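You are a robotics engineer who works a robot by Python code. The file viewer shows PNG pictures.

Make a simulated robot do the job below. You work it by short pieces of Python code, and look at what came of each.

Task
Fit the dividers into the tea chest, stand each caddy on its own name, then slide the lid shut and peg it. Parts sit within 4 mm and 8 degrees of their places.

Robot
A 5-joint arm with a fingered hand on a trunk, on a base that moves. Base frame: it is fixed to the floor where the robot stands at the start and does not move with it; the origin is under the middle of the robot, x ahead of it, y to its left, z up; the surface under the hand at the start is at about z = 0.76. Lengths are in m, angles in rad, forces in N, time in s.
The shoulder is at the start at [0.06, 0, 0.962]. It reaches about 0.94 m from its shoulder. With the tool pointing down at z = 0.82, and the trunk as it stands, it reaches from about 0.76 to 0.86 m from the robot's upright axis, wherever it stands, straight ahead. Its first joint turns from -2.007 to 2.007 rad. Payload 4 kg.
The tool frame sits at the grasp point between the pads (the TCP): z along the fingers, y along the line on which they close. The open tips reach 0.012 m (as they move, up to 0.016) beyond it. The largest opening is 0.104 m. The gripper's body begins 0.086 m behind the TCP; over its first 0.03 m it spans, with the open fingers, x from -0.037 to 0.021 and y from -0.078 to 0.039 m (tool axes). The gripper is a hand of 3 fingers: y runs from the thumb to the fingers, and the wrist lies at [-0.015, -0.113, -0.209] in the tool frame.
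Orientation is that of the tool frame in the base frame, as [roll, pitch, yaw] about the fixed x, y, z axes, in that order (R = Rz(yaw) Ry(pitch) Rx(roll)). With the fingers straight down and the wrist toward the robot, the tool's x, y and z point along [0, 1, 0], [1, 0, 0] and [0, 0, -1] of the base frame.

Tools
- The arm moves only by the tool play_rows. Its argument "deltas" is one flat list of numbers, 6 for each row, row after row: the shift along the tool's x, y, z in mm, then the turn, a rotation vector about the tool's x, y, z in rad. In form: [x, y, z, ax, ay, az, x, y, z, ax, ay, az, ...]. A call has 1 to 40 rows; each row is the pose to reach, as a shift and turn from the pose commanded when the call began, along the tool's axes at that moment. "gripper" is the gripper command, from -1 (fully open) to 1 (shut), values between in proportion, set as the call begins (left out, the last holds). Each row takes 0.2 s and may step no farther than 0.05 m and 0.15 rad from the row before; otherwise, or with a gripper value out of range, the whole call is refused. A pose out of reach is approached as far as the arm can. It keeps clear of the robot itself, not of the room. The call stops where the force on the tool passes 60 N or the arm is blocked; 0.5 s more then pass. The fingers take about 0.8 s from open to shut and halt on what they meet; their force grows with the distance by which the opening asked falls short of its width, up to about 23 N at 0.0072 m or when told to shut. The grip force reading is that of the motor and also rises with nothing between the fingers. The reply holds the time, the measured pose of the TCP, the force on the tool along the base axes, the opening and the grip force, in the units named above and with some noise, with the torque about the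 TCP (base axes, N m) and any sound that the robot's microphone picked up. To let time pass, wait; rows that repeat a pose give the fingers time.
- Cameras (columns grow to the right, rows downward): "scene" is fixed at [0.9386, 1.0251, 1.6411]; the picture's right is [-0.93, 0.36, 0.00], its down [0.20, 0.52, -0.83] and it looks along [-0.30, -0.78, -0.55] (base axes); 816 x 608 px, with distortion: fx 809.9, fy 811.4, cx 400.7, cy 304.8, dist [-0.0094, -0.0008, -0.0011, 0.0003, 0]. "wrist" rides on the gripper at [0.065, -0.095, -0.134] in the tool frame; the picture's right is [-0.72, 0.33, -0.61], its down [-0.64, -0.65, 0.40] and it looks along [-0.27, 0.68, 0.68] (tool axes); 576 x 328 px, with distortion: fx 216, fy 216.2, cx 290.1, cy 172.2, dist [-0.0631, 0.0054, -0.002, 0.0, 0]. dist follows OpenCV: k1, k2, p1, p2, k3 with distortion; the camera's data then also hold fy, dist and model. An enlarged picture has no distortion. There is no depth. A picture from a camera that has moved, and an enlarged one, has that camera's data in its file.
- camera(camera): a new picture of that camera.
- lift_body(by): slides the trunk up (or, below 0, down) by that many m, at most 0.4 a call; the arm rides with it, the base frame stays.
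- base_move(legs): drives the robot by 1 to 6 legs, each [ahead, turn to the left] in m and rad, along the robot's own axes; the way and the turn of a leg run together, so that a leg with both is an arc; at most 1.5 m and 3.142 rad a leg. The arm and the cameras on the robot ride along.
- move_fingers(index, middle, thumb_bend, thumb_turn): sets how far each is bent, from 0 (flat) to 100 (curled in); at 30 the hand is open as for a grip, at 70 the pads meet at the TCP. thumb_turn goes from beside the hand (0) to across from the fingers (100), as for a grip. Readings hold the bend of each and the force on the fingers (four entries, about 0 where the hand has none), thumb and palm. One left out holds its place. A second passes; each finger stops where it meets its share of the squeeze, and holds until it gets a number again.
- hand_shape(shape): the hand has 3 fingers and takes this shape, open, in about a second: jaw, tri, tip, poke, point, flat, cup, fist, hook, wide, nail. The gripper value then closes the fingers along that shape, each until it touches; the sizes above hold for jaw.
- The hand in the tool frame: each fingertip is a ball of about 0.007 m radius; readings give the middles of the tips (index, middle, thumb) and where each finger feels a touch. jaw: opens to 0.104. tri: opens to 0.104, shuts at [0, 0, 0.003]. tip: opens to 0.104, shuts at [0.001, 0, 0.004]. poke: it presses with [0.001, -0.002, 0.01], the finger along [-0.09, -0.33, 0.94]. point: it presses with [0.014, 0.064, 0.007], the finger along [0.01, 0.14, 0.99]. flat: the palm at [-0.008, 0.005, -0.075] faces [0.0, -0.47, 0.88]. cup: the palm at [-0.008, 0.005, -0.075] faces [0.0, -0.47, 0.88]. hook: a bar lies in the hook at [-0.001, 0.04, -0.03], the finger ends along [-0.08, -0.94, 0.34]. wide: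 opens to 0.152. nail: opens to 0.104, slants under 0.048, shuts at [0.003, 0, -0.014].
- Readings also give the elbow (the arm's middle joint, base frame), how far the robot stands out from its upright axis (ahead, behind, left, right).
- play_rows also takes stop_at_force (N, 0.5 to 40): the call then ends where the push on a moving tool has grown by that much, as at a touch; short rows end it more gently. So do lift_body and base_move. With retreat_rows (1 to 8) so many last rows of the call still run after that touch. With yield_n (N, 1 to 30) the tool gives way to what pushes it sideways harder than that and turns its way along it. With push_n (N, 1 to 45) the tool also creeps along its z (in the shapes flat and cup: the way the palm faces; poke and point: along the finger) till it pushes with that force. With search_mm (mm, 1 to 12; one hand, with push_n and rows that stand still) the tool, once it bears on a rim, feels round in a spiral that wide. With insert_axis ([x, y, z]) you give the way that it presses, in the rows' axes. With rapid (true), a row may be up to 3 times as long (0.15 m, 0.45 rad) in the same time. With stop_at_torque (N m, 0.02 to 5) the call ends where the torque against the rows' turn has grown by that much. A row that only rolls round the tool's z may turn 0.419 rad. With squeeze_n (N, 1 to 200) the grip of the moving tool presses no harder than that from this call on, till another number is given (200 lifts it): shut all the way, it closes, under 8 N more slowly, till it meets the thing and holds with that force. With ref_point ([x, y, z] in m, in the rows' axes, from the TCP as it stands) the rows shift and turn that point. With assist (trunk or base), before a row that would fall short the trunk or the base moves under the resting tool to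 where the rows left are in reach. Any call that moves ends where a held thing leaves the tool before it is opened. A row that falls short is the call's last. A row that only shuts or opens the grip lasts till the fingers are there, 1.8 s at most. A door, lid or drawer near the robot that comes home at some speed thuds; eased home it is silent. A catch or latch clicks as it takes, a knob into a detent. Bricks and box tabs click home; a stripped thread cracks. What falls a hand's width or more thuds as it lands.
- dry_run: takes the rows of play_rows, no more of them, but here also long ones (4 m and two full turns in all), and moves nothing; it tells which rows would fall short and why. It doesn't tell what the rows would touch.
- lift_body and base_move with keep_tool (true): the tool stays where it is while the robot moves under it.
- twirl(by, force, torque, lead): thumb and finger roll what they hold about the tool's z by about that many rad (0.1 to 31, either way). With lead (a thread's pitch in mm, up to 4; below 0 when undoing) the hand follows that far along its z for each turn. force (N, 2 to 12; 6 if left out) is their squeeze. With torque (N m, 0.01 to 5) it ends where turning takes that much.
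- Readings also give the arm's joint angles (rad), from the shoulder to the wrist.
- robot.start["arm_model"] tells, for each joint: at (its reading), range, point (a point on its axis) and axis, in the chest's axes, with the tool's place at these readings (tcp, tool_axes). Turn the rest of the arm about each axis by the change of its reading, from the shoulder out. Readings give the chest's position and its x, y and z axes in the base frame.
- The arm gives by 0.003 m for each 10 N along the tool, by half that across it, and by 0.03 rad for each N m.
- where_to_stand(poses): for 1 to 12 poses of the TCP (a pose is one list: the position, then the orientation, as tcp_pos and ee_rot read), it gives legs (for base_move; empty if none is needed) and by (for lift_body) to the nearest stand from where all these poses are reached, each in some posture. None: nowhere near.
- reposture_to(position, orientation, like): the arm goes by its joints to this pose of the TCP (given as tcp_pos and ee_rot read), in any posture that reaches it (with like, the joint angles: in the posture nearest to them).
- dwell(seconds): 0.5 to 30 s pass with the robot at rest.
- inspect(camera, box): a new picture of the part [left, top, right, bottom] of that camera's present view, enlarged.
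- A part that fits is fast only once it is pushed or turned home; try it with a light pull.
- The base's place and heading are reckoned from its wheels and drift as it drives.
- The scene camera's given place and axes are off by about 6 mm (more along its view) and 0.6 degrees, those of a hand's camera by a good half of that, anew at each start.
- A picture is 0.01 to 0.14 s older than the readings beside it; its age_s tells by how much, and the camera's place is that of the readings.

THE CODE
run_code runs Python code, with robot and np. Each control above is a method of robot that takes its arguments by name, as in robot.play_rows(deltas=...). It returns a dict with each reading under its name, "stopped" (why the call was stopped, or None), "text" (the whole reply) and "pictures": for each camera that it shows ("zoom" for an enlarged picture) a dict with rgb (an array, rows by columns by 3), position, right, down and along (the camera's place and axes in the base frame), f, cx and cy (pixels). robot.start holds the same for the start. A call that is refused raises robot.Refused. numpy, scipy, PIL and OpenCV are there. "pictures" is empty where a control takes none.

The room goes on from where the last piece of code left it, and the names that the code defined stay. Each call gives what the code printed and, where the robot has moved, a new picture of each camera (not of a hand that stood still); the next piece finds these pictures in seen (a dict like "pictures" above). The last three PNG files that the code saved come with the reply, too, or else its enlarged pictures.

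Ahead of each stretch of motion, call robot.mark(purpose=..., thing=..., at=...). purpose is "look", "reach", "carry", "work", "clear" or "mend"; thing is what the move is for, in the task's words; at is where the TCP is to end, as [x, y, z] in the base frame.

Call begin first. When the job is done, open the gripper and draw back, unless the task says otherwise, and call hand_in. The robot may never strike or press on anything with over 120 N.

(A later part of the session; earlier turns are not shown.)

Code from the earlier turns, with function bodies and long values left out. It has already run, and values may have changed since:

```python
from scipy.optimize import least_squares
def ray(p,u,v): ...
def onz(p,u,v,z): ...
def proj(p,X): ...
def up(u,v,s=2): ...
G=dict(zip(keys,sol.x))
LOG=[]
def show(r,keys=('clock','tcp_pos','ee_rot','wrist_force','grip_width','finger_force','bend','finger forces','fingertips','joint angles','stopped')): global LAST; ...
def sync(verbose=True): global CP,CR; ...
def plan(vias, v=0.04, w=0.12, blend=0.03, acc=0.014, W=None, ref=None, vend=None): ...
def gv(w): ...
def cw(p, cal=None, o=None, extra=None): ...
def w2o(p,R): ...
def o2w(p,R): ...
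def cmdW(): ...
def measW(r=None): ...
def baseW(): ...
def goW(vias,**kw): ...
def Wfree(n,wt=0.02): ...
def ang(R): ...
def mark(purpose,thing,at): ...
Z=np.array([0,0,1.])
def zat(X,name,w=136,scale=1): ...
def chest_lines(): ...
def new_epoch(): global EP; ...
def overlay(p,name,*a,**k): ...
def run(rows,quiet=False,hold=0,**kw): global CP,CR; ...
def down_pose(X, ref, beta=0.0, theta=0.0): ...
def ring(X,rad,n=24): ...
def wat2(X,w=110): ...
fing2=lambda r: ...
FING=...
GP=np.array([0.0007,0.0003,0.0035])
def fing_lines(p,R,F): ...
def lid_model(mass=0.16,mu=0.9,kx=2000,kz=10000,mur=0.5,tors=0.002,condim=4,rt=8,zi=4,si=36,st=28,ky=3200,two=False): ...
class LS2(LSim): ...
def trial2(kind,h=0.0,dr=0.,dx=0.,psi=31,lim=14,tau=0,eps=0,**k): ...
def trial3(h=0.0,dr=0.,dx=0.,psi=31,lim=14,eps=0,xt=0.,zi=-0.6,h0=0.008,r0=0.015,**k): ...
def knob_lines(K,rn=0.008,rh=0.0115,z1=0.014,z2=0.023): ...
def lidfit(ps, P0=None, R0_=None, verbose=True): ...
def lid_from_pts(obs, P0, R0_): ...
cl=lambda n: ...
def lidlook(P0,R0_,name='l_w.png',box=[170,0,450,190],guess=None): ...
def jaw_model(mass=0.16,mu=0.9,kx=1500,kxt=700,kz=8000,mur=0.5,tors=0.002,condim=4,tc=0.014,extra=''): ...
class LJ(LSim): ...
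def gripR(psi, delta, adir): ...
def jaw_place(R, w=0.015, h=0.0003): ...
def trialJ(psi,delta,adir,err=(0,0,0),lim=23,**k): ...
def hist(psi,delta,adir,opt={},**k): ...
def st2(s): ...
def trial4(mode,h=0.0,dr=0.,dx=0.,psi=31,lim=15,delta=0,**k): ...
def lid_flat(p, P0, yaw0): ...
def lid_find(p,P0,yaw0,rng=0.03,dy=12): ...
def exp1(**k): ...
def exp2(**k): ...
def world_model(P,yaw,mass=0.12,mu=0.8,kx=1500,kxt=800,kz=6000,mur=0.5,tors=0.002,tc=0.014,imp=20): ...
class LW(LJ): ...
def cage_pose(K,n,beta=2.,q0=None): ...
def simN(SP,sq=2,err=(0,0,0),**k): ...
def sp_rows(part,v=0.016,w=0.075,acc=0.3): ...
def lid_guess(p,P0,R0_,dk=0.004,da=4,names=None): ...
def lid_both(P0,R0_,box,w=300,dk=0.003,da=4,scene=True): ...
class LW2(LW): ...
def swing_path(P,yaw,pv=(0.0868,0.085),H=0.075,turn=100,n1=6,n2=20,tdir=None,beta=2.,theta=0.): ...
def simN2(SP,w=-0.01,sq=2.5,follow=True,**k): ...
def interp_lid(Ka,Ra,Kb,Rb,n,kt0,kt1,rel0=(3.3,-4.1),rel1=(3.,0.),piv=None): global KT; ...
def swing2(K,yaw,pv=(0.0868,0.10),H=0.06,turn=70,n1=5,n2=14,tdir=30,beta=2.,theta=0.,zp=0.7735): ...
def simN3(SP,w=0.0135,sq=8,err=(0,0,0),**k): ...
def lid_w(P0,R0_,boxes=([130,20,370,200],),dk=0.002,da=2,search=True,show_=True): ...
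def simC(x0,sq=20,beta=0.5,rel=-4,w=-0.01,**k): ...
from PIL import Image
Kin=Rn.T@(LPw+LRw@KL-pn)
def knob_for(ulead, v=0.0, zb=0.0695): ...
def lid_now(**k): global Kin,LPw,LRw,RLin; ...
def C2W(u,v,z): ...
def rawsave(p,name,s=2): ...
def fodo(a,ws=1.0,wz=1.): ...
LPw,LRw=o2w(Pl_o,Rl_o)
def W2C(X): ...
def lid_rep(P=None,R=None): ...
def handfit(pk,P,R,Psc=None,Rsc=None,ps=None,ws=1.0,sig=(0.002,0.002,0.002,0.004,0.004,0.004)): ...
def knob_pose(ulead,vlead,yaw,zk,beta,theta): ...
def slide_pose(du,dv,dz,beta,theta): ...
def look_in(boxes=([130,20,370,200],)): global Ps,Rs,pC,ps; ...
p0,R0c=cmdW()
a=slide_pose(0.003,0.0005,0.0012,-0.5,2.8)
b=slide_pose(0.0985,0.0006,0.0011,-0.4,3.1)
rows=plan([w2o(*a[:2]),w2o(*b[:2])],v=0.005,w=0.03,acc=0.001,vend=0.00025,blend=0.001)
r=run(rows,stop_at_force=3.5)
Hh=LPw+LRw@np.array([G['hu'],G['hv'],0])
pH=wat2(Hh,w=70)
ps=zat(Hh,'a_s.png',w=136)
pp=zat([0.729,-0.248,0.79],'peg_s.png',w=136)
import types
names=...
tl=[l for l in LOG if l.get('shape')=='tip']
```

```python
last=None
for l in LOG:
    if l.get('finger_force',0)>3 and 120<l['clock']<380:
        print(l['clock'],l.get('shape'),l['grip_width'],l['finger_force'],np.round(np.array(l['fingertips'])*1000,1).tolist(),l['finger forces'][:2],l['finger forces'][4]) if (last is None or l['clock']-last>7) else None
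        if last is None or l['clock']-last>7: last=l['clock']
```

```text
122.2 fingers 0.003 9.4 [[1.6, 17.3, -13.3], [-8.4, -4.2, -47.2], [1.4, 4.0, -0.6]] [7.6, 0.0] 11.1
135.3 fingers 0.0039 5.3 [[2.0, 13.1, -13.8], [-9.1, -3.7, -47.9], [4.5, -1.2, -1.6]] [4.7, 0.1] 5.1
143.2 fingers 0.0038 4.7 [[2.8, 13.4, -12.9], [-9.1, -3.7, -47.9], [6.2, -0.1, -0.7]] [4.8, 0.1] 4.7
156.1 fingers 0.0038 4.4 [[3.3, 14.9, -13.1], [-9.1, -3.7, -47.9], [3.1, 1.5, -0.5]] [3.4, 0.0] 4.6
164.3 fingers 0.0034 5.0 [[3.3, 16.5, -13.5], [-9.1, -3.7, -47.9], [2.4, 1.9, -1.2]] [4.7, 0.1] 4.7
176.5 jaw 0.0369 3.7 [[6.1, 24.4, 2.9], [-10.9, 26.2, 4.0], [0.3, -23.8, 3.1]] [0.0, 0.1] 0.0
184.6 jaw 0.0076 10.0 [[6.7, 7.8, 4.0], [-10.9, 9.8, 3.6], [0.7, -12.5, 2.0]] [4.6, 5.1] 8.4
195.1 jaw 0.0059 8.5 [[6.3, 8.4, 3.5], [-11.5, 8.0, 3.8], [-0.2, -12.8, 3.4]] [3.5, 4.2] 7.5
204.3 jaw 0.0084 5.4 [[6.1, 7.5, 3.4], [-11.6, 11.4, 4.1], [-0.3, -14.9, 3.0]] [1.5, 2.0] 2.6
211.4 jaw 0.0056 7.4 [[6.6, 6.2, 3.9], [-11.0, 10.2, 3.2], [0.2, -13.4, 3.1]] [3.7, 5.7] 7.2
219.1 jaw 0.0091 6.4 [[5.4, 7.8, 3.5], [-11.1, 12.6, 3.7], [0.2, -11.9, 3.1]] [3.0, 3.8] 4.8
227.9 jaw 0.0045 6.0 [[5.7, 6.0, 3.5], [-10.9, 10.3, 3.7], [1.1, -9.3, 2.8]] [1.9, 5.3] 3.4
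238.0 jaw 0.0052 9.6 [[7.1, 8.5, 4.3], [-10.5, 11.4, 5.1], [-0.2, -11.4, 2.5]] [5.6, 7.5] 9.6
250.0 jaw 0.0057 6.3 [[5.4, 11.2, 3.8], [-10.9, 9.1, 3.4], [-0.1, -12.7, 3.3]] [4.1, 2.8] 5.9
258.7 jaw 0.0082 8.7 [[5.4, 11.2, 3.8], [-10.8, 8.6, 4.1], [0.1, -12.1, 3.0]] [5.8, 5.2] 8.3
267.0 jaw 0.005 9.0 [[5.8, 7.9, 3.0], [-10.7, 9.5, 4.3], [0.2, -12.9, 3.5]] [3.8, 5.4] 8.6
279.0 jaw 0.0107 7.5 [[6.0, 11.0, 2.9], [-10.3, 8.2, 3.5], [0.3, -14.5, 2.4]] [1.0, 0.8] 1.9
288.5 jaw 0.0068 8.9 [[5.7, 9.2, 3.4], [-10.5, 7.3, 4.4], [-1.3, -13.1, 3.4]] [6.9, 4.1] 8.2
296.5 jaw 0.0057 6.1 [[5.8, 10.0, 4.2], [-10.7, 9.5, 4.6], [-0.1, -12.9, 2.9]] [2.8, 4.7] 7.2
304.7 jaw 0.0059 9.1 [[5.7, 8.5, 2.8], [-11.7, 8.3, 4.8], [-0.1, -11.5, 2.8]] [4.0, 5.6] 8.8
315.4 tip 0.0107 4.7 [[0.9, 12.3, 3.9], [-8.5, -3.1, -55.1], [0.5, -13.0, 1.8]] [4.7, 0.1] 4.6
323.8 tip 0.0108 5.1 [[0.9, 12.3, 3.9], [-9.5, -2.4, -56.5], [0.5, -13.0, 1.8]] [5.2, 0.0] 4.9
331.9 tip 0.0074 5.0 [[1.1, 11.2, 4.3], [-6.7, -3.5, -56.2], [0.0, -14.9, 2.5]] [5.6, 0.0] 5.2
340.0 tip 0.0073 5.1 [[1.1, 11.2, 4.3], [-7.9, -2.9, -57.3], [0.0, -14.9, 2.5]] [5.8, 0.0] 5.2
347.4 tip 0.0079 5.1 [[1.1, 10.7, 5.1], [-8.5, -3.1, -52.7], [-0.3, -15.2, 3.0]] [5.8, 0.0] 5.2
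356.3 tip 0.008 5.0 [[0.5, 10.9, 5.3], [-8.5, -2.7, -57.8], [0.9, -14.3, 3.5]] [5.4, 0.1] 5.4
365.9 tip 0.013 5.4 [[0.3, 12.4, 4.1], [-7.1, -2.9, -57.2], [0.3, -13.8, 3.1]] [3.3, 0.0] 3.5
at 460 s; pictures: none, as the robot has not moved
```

```python
p0,R0c=cmdW();LP_shut,LR_shut=LPw.copy(),LRw.copy()
mark('clear','lid',p0+[0,0,0.04])
rows=plan([w2o(p0+[0,0,0.0012],R0c)])[-1:]
r=run(rows,gripper=gv(0.034),hold=2);fing2(r)
LPw,LRw=lid_w(LPw,LRw,dk=0.001,da=1,show_=False);lid_rep()
Hh=LPw+LRw@np.array([G['hu'],G['hv'],0])
pH=wat2(Hh,w=96);rawsave(pH,'pH.png')
ps=zat(LPw,'a_s.png',w=220);Ps,Rs=lidfit([ps],LPw,LRw);lid_rep(Ps,Rs);overlay(ps,'a_s.png',[chest_lines()[-8:]],scale=1.4)
```

```text
clock: 462.2; wrist_force: [-0.1, 0.5, 0.5]; grip_width: 0.0346; finger_force: 0.0; stopped: None
   at [0.4737 0.0912 0.8621] [-10.7624  -0.3777   3.2659]
    ['mean force: [-0.19, -0.11, -0.6]']
bend [57.0, 57.0, 56.0, 100.0] forces [0.0, 0.1, 0.1, 0.0, 0.0, 0.0] tips [[5.9, 23.8, 3.8], [-11.1, 23.8, 3.5], [0.3, -25.2, 3.3]] wrist [-0.1, 0.5, 0.5] touch []
lid [0.5732 0.1359 0.8483] yaw,pitch,roll [-2.66  0.07 -0.15] inliers 585 of 714
knob foot in tool [-2.2 -0.3 12.4] tips r,z [[25.2, 9.3], [25.8, 8.6], [25.0, 9.0]] hand in lid [-8.  -0.5  3.2]
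corners [[0.4525, 0.0271, 0.843], [0.4631, 0.2553, 0.8424], [0.6546, 0.0178, 0.8427], [0.6652, 0.2459, 0.8421]]
in chest: +v corner [ 87.7 117.   70. ] -v corner [  87.5 -111.4   70.6] knob [-97.1 -47.   76.5] ypr [-0.06  0.07 -0.15]
lid [0.5737 0.1358 0.8504] yaw,pitch,roll [-2.67 -0.04 -0.02] inliers 745 of 827
in chest: +v corner [ 88.3 116.9  72.5] -v corner [  88.  -111.5   72.6] knob [-96.6 -47.   78.3] ypr [-0.08 -0.04 -0.02]
at 462 s; pictures: scene, wrist, pH.png, a_s.png
```

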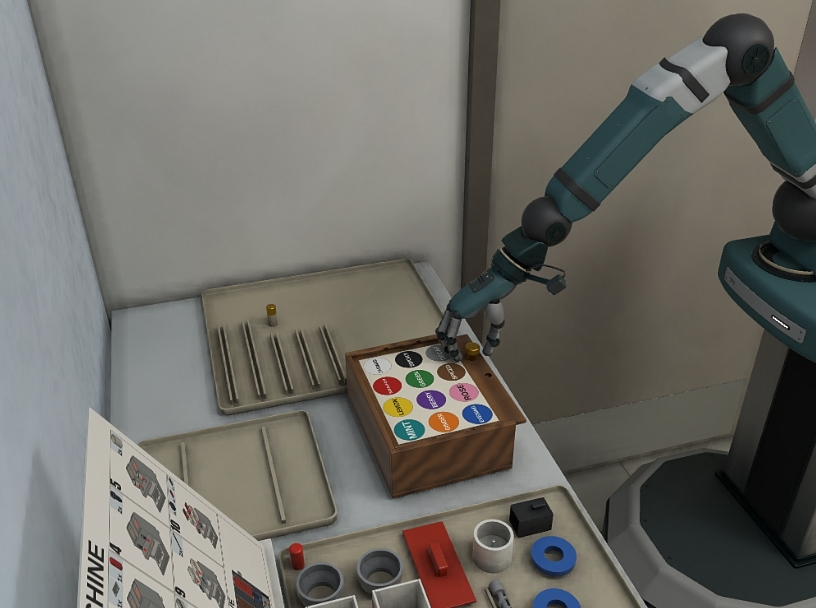

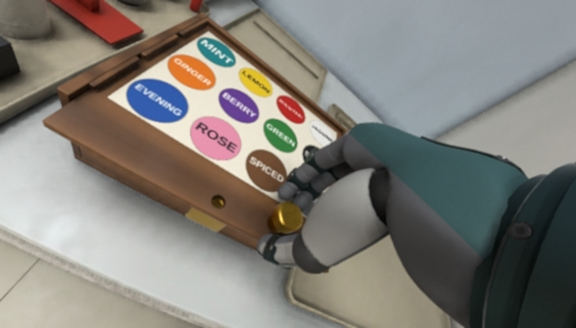

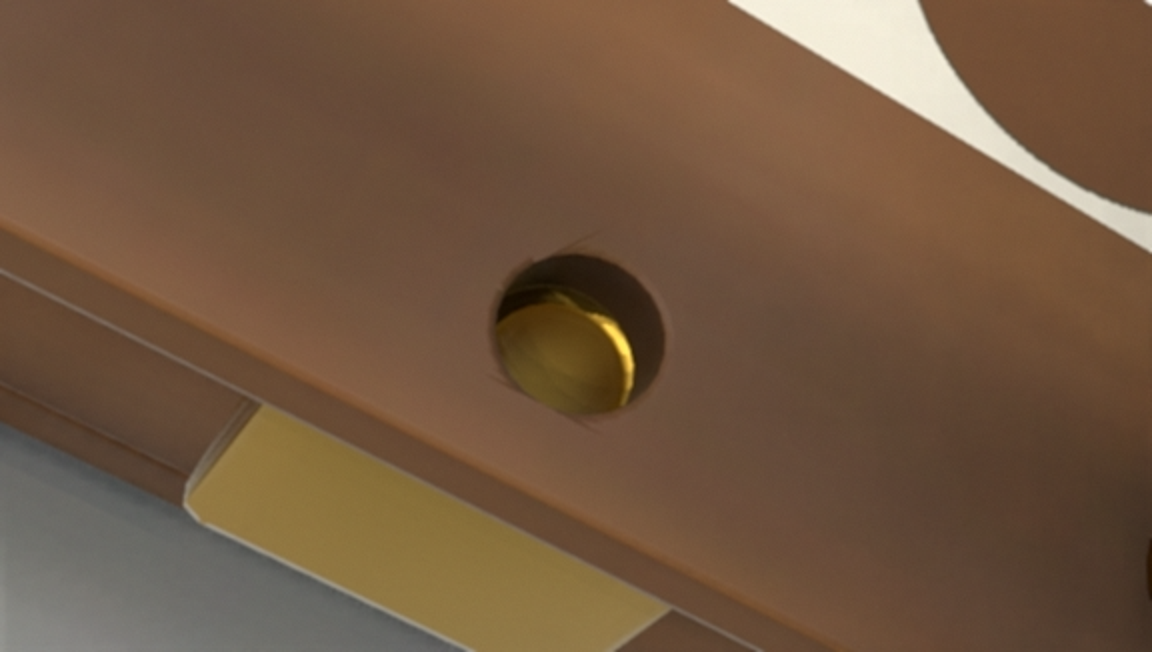

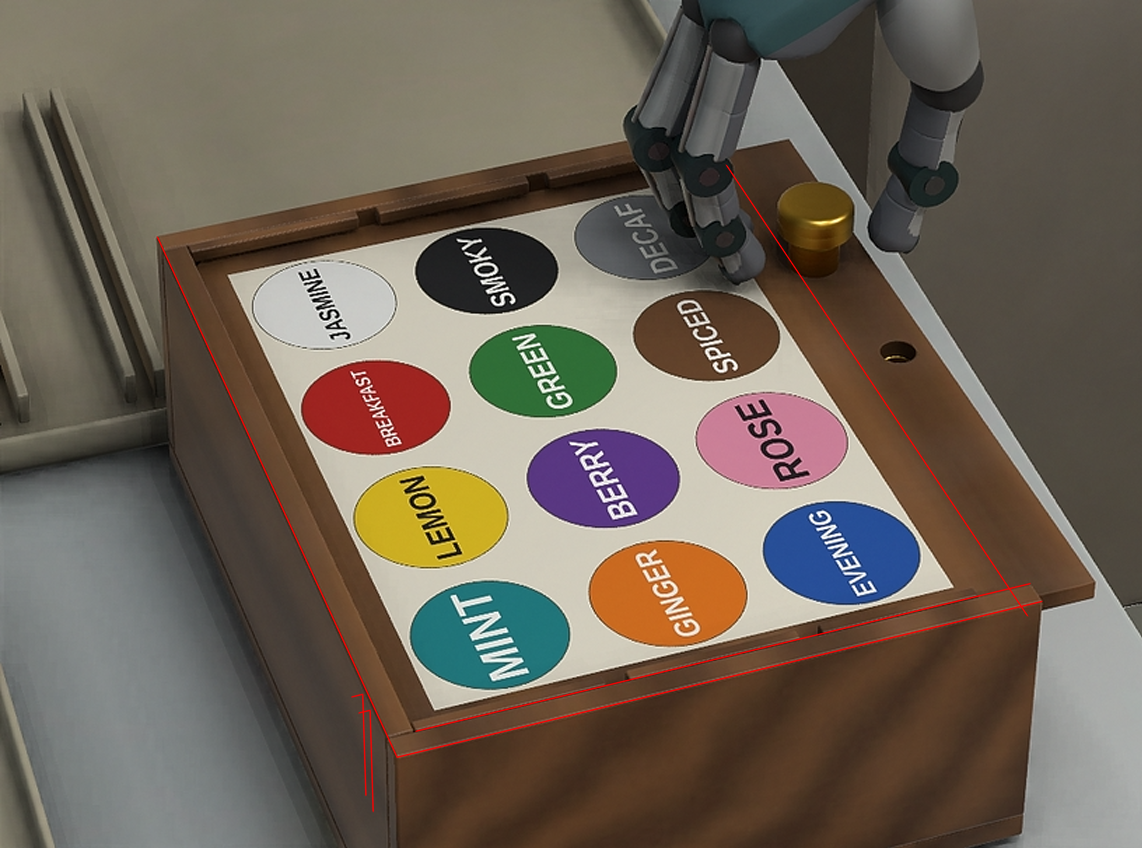

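```python
qH=cw(pH)
def onlid(uv,z,q=None,s=2):
    o,d=ray(q or qH,*up(*uv,s));o=LRw.T@(o-LPw);d=LRw.T@d;return (o+d*(z-o[2])/d[2])*1000
print('block left/right',onlid((258,402),-0.0061),onlid((672,608),-0.0061),'front left',onlid((187,500),-0.0061))
def circ(P):
    P=np.array(P)[:,:2];s=least_squares(lambda a:np.linalg.norm(P-a[:2],axis=1)-a[2],np.r_[P.mean(0),5]);return np.round(s.x,2),np.round(np.abs(s.fun).max(),2)
print('lid hole',circ([onlid(uv,0) for uv in [(496,325),(510,283),(545,258),(580,254),(625,270),(657,305),(665,345),(650,387),(622,409),(585,415),(540,400),(508,365)]]))
for z in (-0.0058,-0.0063): print('lid hole bottom / brass outer',circ([onlid(uv,z) for uv in [(503,297),(530,286),(560,286),(590,298),(617,322),(633,355),(635,385),(627,405)]]))
for z in (-0.0070,): print('brass inner',circ([onlid(uv,z) for uv in [(499,320),(520,306),(548,302),(580,313),(605,335),(621,365),(622,400)]]))
```

```text
block left/right [-115.7064   14.1922   -6.1   ] [-115.6416  -14.1328   -6.1   ] front left [-122.8778   14.6831   -6.1   ]
lid hole (array([-104.81,   -0.15,    5.41]), np.float64(0.12))
lid hole bottom / brass outer (array([-104.86,   -0.17,    5.54]), np.float64(0.07))
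lid hole bottom / brass outer (array([-104.61,   -0.23,    5.56]), np.float64(0.07))
brass inner (array([-104.98,   -0.47,    4.97]), np.float64(0.14))
at 462 s; pictures: none, as the robot has not moved
```

```python
HOLE=np.array([-0.1048,-0.00015,0.])
PEG=onz(cw(pp),*up(815,531,2),G['pegz']);print('peg top',PEG)
PT=np.array([-0.0017,0.001,-0.002])
FWD=0.16;hd=baseW()[1];dv_=FWD*np.array([np.cos(hd),np.sin(hd),0])
p0,R0c=cmdW()
b=down_pose(PEG-dv_+[0,0,0.042],PT,0,0);print(b[0],ang(b[1]),b[2],b[3])
m1=down_pose(p0+[0.0,-0.002,0.045],np.zeros(3),0,2.5);m2=down_pose([0.53,-0.09,0.9],np.zeros(3),0,1)
rows=plan([w2o(*m1[:2]),w2o(*m2[:2]),w2o(*b[:2])],W=Wfree(Z,0.002),blend=0.022,vend=0.010)
for p_,R_,q_ in rows: print(np.round(o2w(p_,R_)[0],3),np.round(ang(o2w(p_,R_)[1]),1))
```

```text
peg top [ 0.7283 -0.2491  0.8043]
[ 0.5689 -0.2327  0.8443] [-29.8763  -0.       0.    ] [0.4312 1.1145 0.     0.8319 0.     0.5494 0.    ] 1.8672841051170508e-10
[0.474 0.091 0.874] [-10.5  -0.3   2.9]
[0.475 0.088 0.897] [-10.4  -0.1   2.6]
[0.483 0.062 0.905] [-12.3   0.    2.3]
[0.494 0.026 0.904] [-15.   0.   2.]
[ 0.505 -0.01   0.903] [-17.6   0.    1.7]
[ 0.516 -0.047  0.901] [-19.9   0.    1.4]
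[ 0.528 -0.083  0.9  ] [-22.1   0.    1.1]
[ 0.537 -0.117  0.889] [-24.1   0.    0.8]
[ 0.547 -0.151  0.876] [-25.9   0.    0.6]
[ 0.555 -0.184  0.864] [-27.6   0.    0.3]
[ 0.562 -0.208  0.854] [-28.8   0.    0.2]
[ 0.567 -0.224  0.848] [-29.5   0.    0.1]
[ 0.569 -0.233  0.844] [-29.9  -0.    0. ]
at 462 s; pictures: none, as the robot has not moved
```

```python
chk=down_pose(PEG-dv_,PT,0,0);print(chk[2],chk[3]);assert chk[3]<1e-4
mark('reach','peg',PEG+[0,0,-0.002])
r=run(rows);assert not r['stopped']
r=robot.base_move(legs=[[FWD,0.0]]);show(r,('clock','tcp_pos','wrist_force','robot x, y, heading','chest position','stopped'))
new_epoch();sync();print(cmdW()[0],ang(cmdW()[1]),measW()[0],baseW())
def peg_lines(T,Rm=np.eye(3),hh=0.016,rr=0.00875,sl=None):
    L=[ring([0,0,0],rr-0.0015),ring([0,0,-0.0015],rr),ring([0,0,-hh],rr)]
    if sl: L+=[ring([0,0,-hh-sl],0.0045)]
    return np.concatenate(L)@Rm.T+T
pw=wat2(PEG-[0,0,0.015],w=96);overlay(pw,'pw.png',[peg_lines(PEG),ring(PEG-[0,0,0.041],0.0087)],scale=1.8);rawsave(pw,'pw_raw.png')
pp2=zat(PEG+[0,0,0.02],'peg_s.png',w=136);overlay(pp2,'peg_s.png',[peg_lines(PEG)],tips=cmdW()[0]+np.array(LAST['fingertips'])@cmdW()[1].T,scale=1.5)
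```

```text
[0.4312 1.1777 0.     0.8317 0.     0.4864 0.    ] 3.360289823808242e-10
clock: 465.3; wrist_force: [0.0, 0.0, 0.1]; grip_width: 0.0346; finger_force: 0.0; stopped: None
   at [ 0.5693 -0.2339  0.8434] [-29.9565  -0.0233   0.1146]
clock: 466.9; tcp_pos: [0.7393, -0.2478, 0.8448]; wrist_force: [0.1, -0.1, 0.4]; robot x, y, heading: [-0.0061, 0.1228, -0.08]; chest position: [-0.0072, 0.127, 1.0311]; stopped: None
cmd [ 0.7385 -0.2477  0.8437] [-3.1409  0.      1.057 ] meas [0.7393, -0.2478, 0.8448] [-3.139, 0.0, 1.057]
[ 0.728  -0.2474  0.8437] [-29.8438   0.0409   0.    ] [ 0.7288 -0.2475  0.8448] (array([-0.015 ,  0.1325,  1.0311]), np.float64(-0.08913832618775773))
at 467 s; pictures: scene, wrist, pw.png, pw_raw.png, peg_s.png
```

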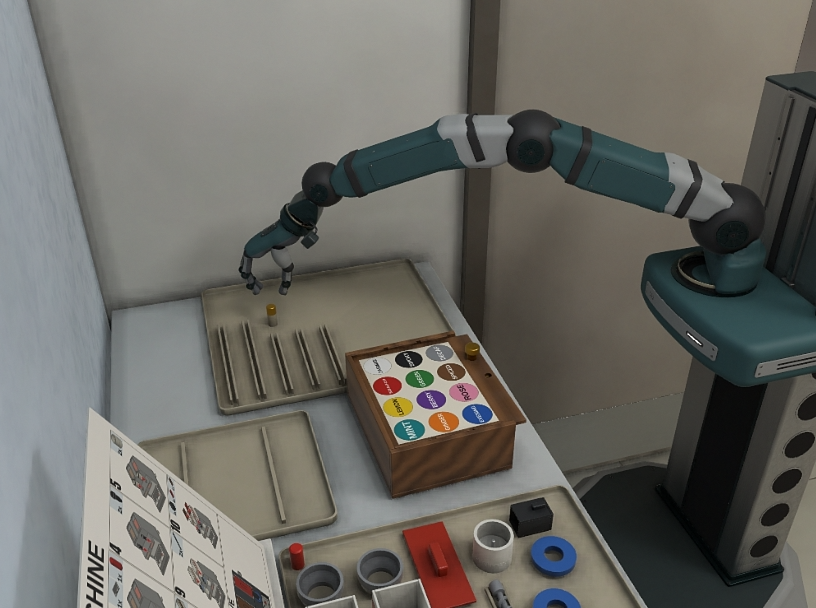

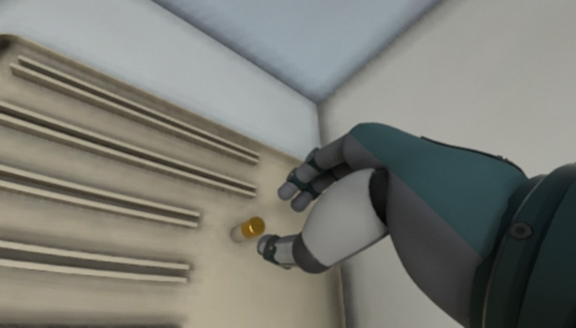

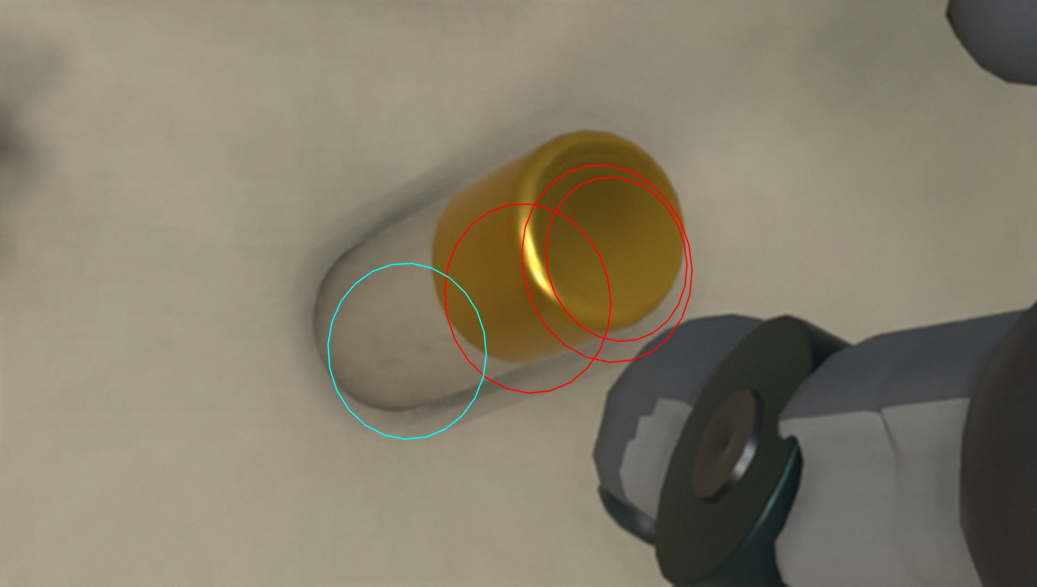

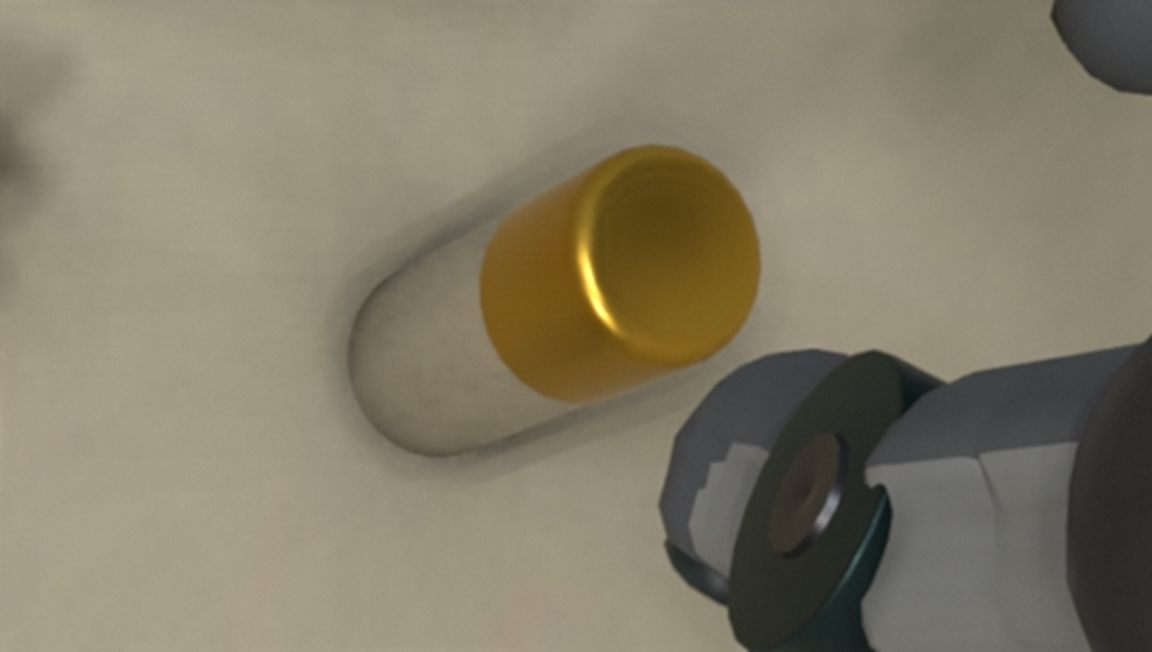

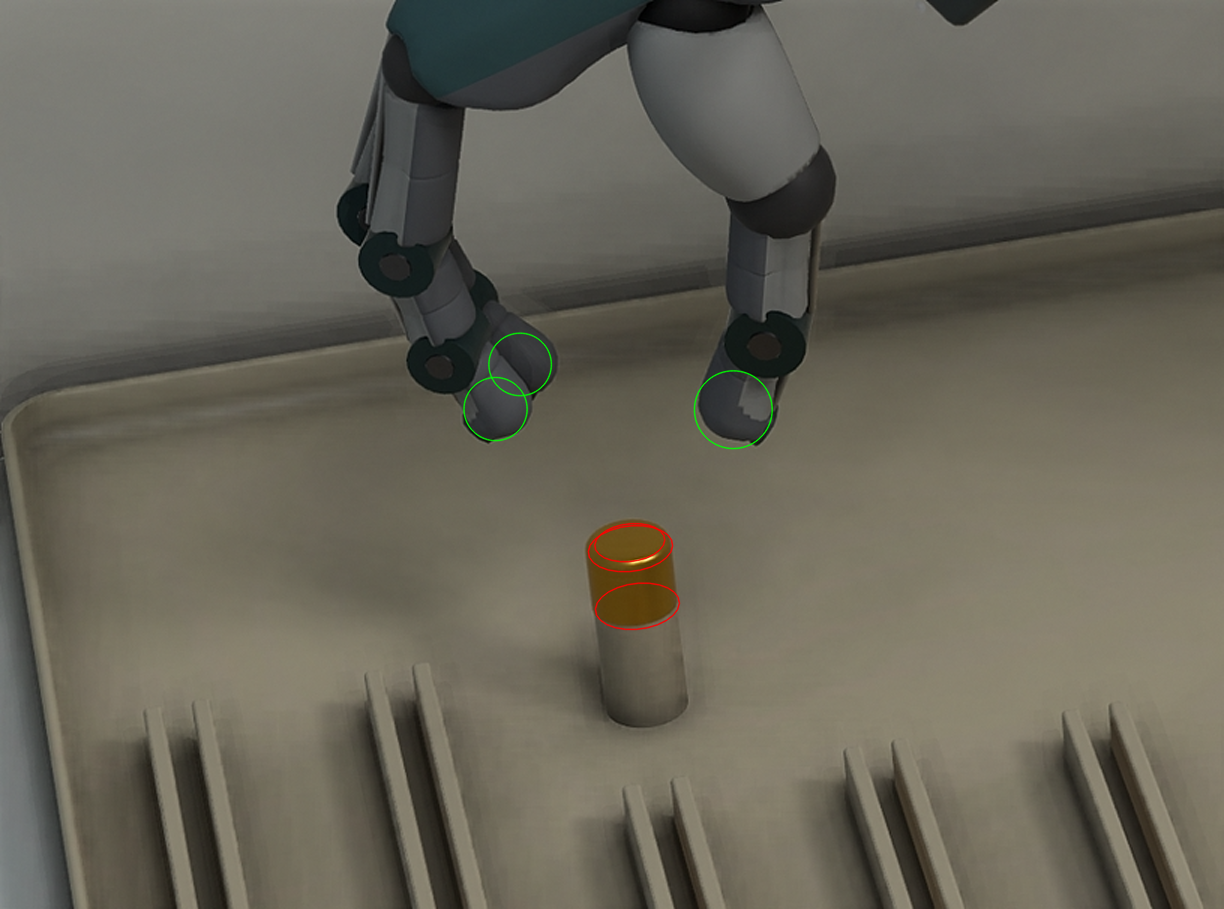

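```python
import cv2
from scipy.spatial import ConvexHull
def brass_edge(p,seed,thr=0.5):
    I=p['rgb'].astype(float);sat=(I.max(2)-I[...,2])/(I.max(2)+8);sat=cv2.GaussianBlur(sat,(0,0),0.7)
    S4=cv2.resize(sat,None,fx=4,fy=4,interpolation=cv2.INTER_CUBIC);m=(S4>thr).astype(np.uint8)
    cs,_=cv2.findContours(m,cv2.RETR_EXTERNAL,cv2.CHAIN_APPROX_NONE);c=max(cs,key=lambda c:cv2.pointPolygonTest(c,(float(seed[0]*4),float(seed[1]*4)),True))
    return (c[::6,0]+0.5)/4-0.5
def hull_dist(uv,P):
    E=ConvexHull(P).equations;return (uv@E[:,:2].T+E[:,2]).max(1)
an48=np.linspace(0,2*np.pi,48,endpoint=False);c48=np.stack([np.cos(an48),np.sin(an48),0*an48],1)
def head_pts(rr,hh,bv=0.002):
    return np.concatenate([c48*(rr-bv+bv*np.cos(a))+[0,0,-bv+bv*np.sin(a)] for a in (0,0.5,1.0,1.57)]+[c48*rr+[0,0,-hh]])
qw=cw(pw);qs=cw(pp2)
ew=brass_edge(pw,(310,140),0.55);es=brass_edge(pp2,proj(qs,PEG-[0,0,0.008])[0],0.55);print(len(ew),len(es))
def fpeg(a,zfix=None):
    X=head_pts(a[4],a[5]);Tw=np.r_[a[:2],a[6]];Ts=np.r_[a[2:4],G['pegz']]
    return np.r_[hull_dist(ew,proj(qw,X+Tw)),hull_dist(es,proj(qs,X+Ts)),[(a[6]-zfix)*1e5] if zfix else []]
for zf_ in (G['pegz']-0.0005,None):
    s=least_squares(fpeg,np.r_[PEG[:2],PEG[:2],0.00875,0.016,G['pegz']],x_scale=1e-3,loss='soft_l1',args=(zf_,));print(np.round(s.x,4),np.abs(s.fun).mean())
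    pc,Rc=cmdW();print('  in tool',np.round(Rc.T@(np.r_[s.x[:2],s.x[6]]-pc)*1000,1))
    if zf_: sP=s.x.copy()
```

```text
248 135
[ 0.7314 -0.2485  0.7283 -0.2513  0.0085  0.0171  0.8038] 1.1449561992480357
  in tool [ 0.7  3.6 39.9]
[ 0.7297 -0.2451  0.7284 -0.2509  0.0083  0.0166  0.8097] 0.8996536918389612
  in tool [ 2.9  0.4 34. ]
at 467 s; pictures: none, as the robot has not moved
```

```python
from PIL import ImageDraw
def show_edges(p,e,P,name,s=2):
    im=Image.fromarray(p['rgb']).resize((p['rgb'].shape[1]*s,p['rgb'].shape[0]*s),Image.BICUBIC);d=ImageDraw.Draw(im)
    for u,v in (e+0.5)*s-0.5: d.ellipse([u-1,v-1,u+1,v+1],fill=(0,255,0))
    for P_ in P:
        H=P_[ConvexHull(P_).vertices];d.line([tuple(x) for x in (np.r_[H,H[:1]]+0.5)*s-0.5],fill=(255,0,0))
    im.save(name)
X=head_pts(sP[4],sP[5])
show_edges(pw,ew,[proj(qw,X+np.r_[sP[:2],sP[6]])],'pw.png');show_edges(pp2,es,[proj(qs,X+np.r_[sP[2:4],G['pegz']])],'peg_s.png')
```

```text
at 467 s; pictures: pw.png, peg_s.png
```

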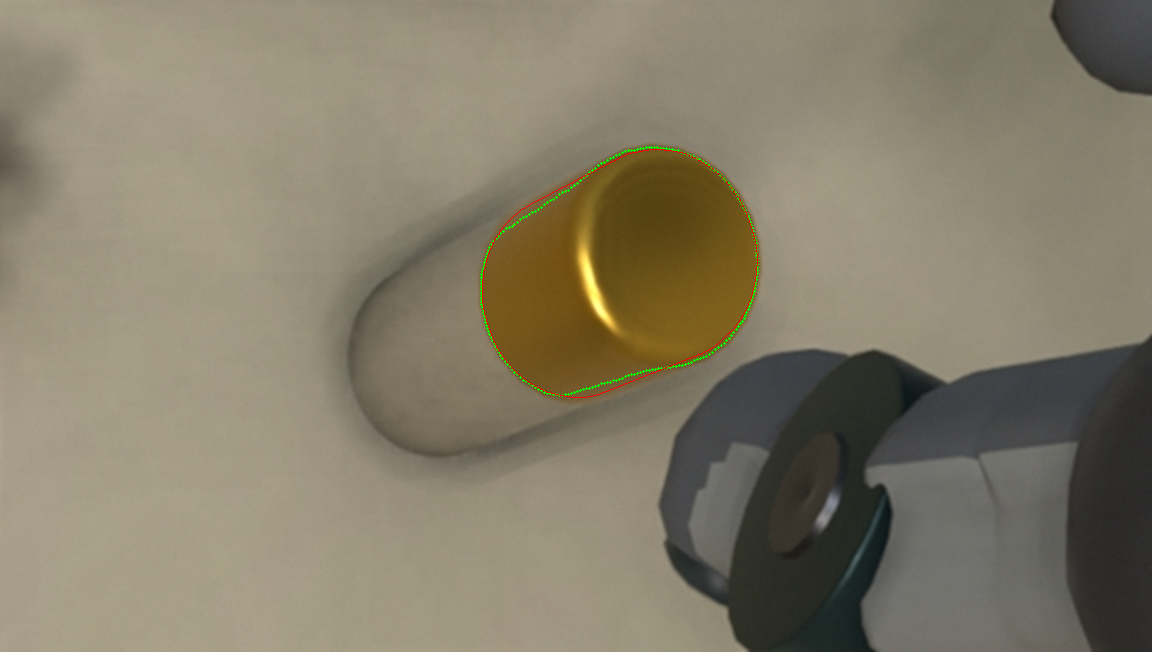

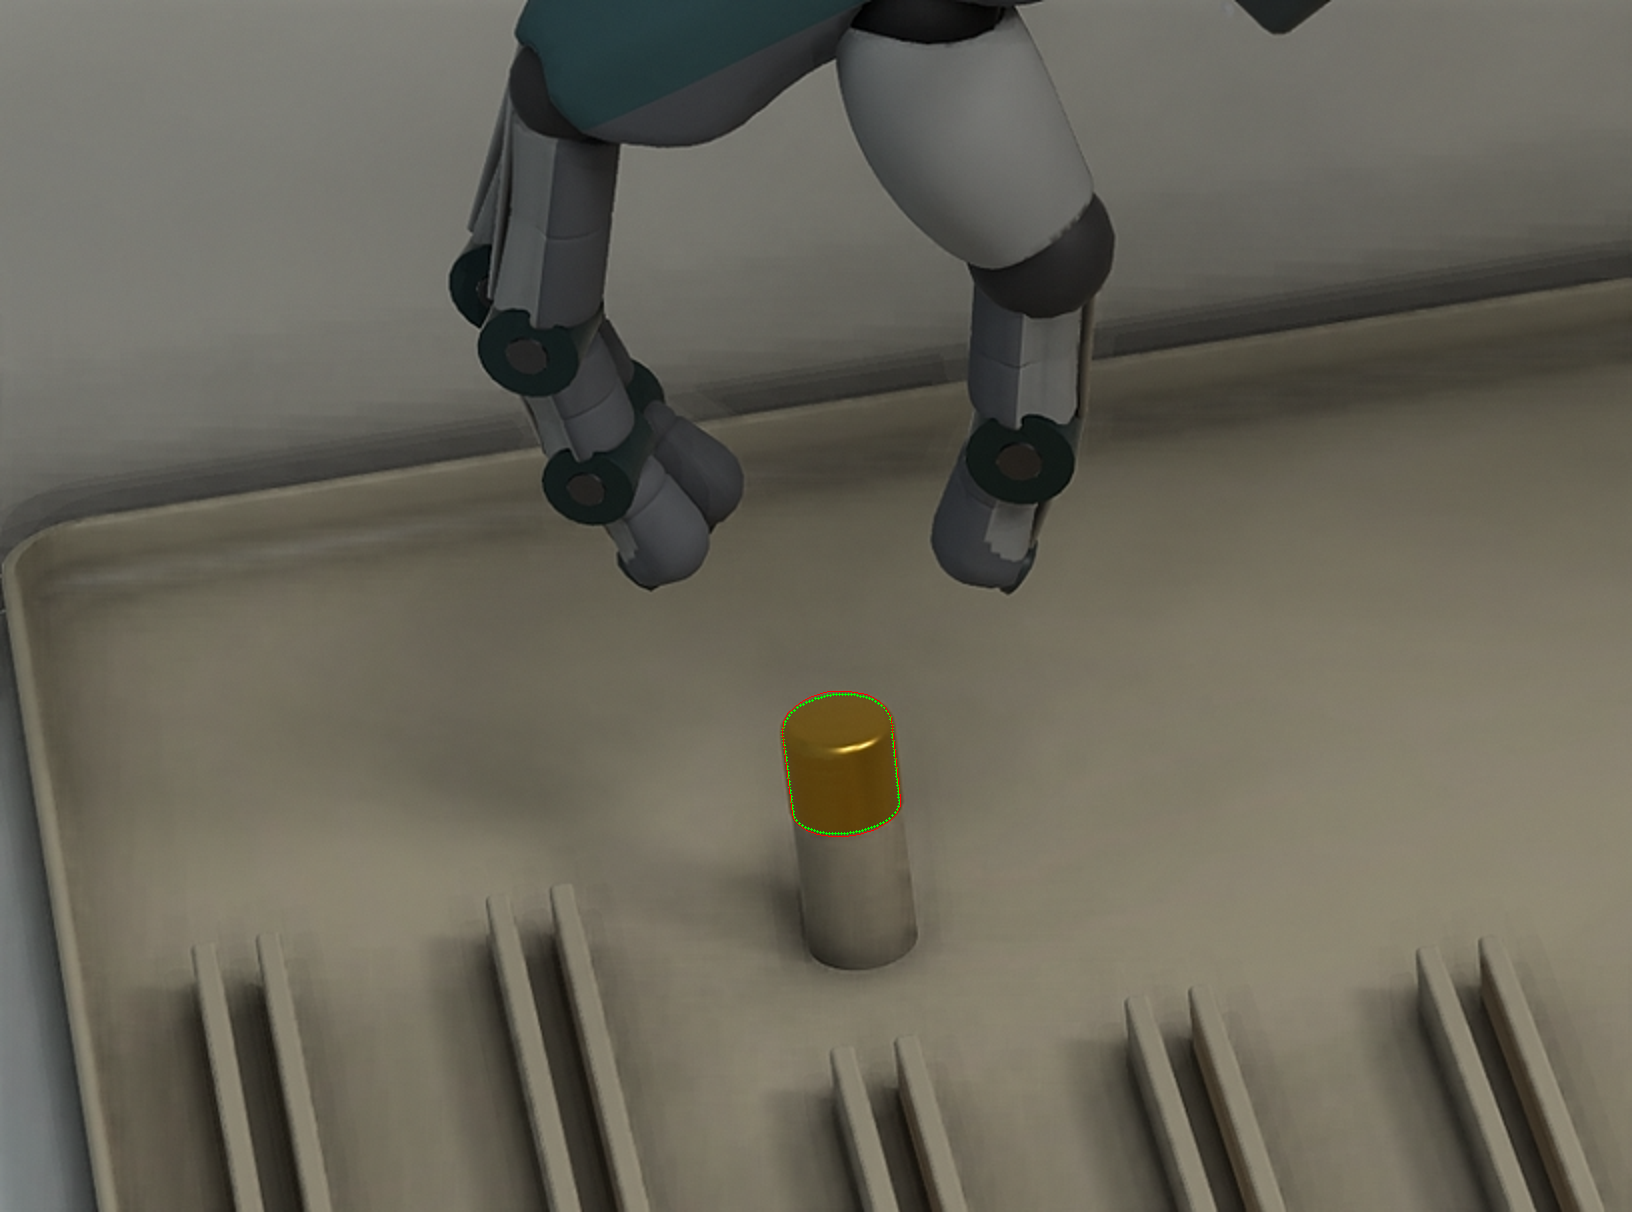

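```python
pc,Rc=cmdW();PEGc=pc+Rc@np.array([0.001,0.0031,0.0394]);print(PEGc)
g_=down_pose(PEGc,PT,0,0);print(g_[0],ang(g_[1]),g_[3])
mark('reach','peg',g_[0])
r=goW([g_[:2]],gripper=gv(0.026),squeeze_n=7,pk=dict(v=0.016,acc=0.007,vend=0.004,W=Wfree(Z,0.002)));fing2(r)
pw=wat2(PEGc-[0,0,0.015],w=110);pc,Rc=cmdW();tips=pc+np.array(LAST['fingertips'])@Rc.T
overlay(pw,'pw.png',[peg_lines(PEGc,hh=0.017,rr=0.0087),ring(PEGc-[0,0,0.041],0.0087)],tips=tips,scale=1.8)
pp2=zat(PEG,'peg_s.png',w=136);overlay(pp2,'peg_s.png',[peg_lines(PEGc,hh=0.017,rr=0.0087)],tips=tips,scale=1.5)
```

```text
[ 0.7312 -0.2481  0.8043]
[ 0.7311 -0.2461  0.8023] [-29.6373  -0.       0.    ] 8.070576052984879e-14
clock: 468.2; wrist_force: [0.7, -0.4, 0.7]; grip_width: 0.0264; finger_force: 0.1; stopped: None
   at [ 0.7313 -0.2456  0.8017] [-29.8419   0.034    0.0573]
bend [60.0, 60.0, 60.0, 100.0] forces [0.0, 0.1, 0.0, 0.1, 0.0, 0.1] tips [[5.9, 19.3, 4.0], [-11.3, 19.3, 3.3], [-0.9, -20.5, 3.1]] wrist [0.7, -0.4, 0.7] touch []
at 468 s; pictures: scene, wrist, pw.png, peg_s.png
```

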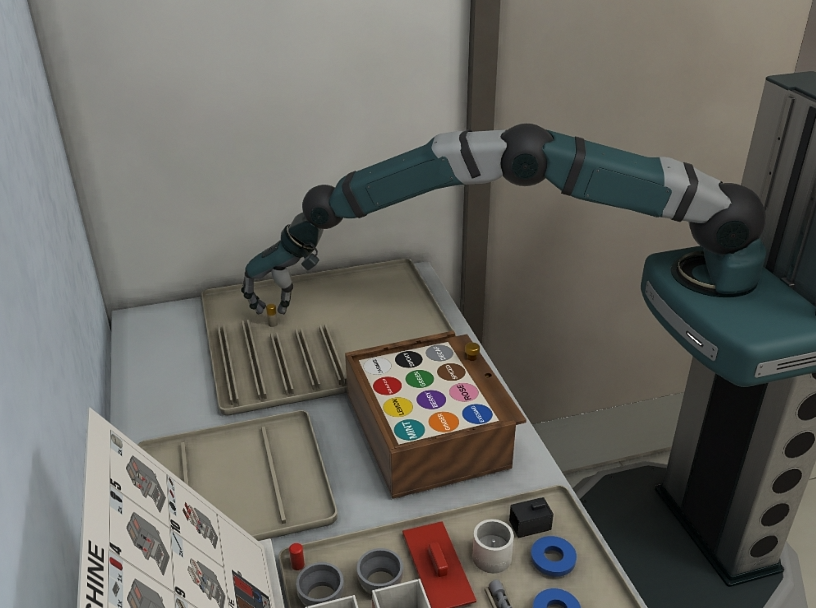

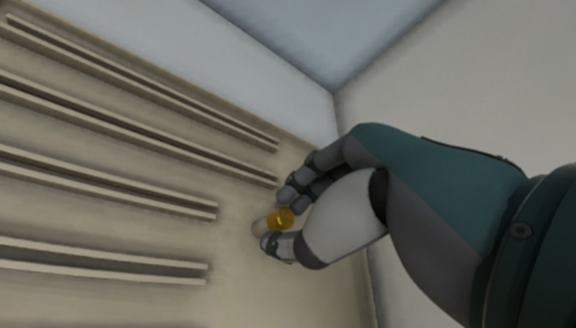

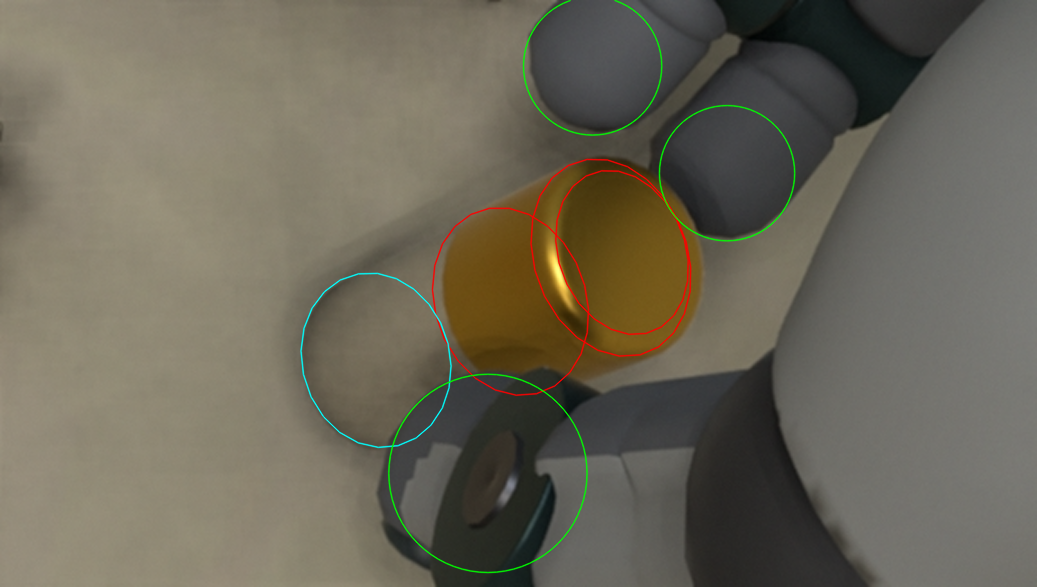

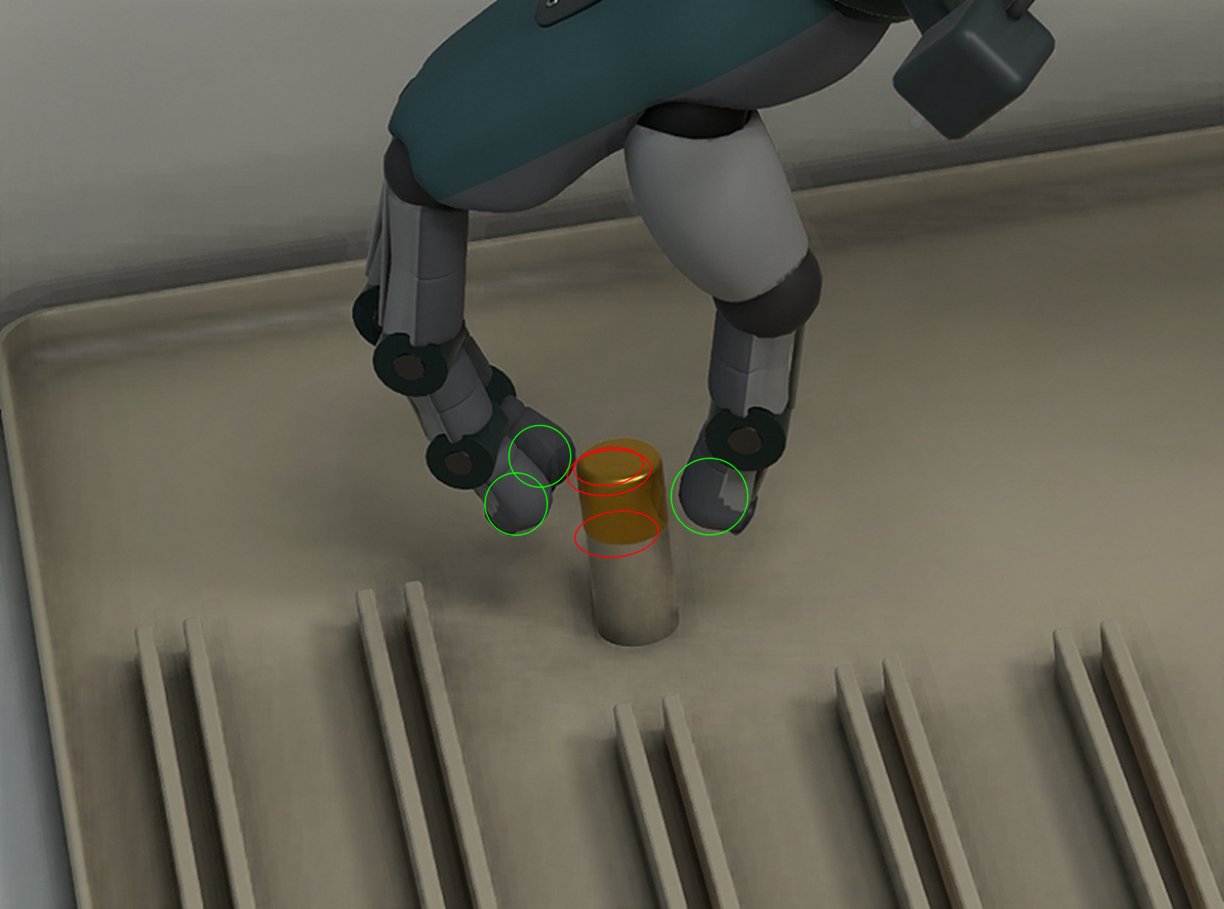

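```python
pc,Rc=cmdW();pg=pc+Rc@np.array([0,-0.0011,-0.0016])
rows=plan([w2o(pg,Rc)],W=Wfree(Z,0.002))[-1:]
r=run(rows,gripper=1,squeeze_n=7,hold=5);fing2(r)
pc,Rc=cmdW();tips=pc+np.array(LAST['fingertips'])@Rc.T;Tg=pc+Rc@np.array([-0.0017,0.0007,-0.0028])
pw=wat2(Tg-[0,0,0.015],w=110)
overlay(pw,'pw.png',[peg_lines(Tg,hh=0.017,rr=0.0087),ring(Tg-[0,0,0.041],0.0087)],tips=tips,scale=1.8)
pp2=zat(PEG,'peg_s.png',w=136);overlay(pp2,'peg_s.png',[peg_lines(Tg,hh=0.017,rr=0.0087)],tips=tips,scale=1.5)
```

```text
clock: 469.6; wrist_force: [-0.1, -0.3, 0.6]; grip_width: 0.0085; finger_force: 5.1; stopped: None
   at [ 0.7302 -0.2436  0.8034] [-29.7273   0.034    0.0573]
    ['mean force: [0.03, -0.05, 0.4]']
bend [66.0, 67.0, 66.0, 100.0] forces [2.1, 2.6, 0.0, 0.1, 5.1, 0.1] tips [[5.6, 12.0, 4.2], [-11.0, 11.5, 4.2], [0.3, -14.2, 3.1]] wrist [-0.1, -0.3, 0.6] touch [[2.7, 8.3, 4.3], [-7.8, 7.2, 4.8], [0.4, -8.0, 3.5]]
at 470 s; pictures: scene, wrist, pw.png, peg_s.png
```

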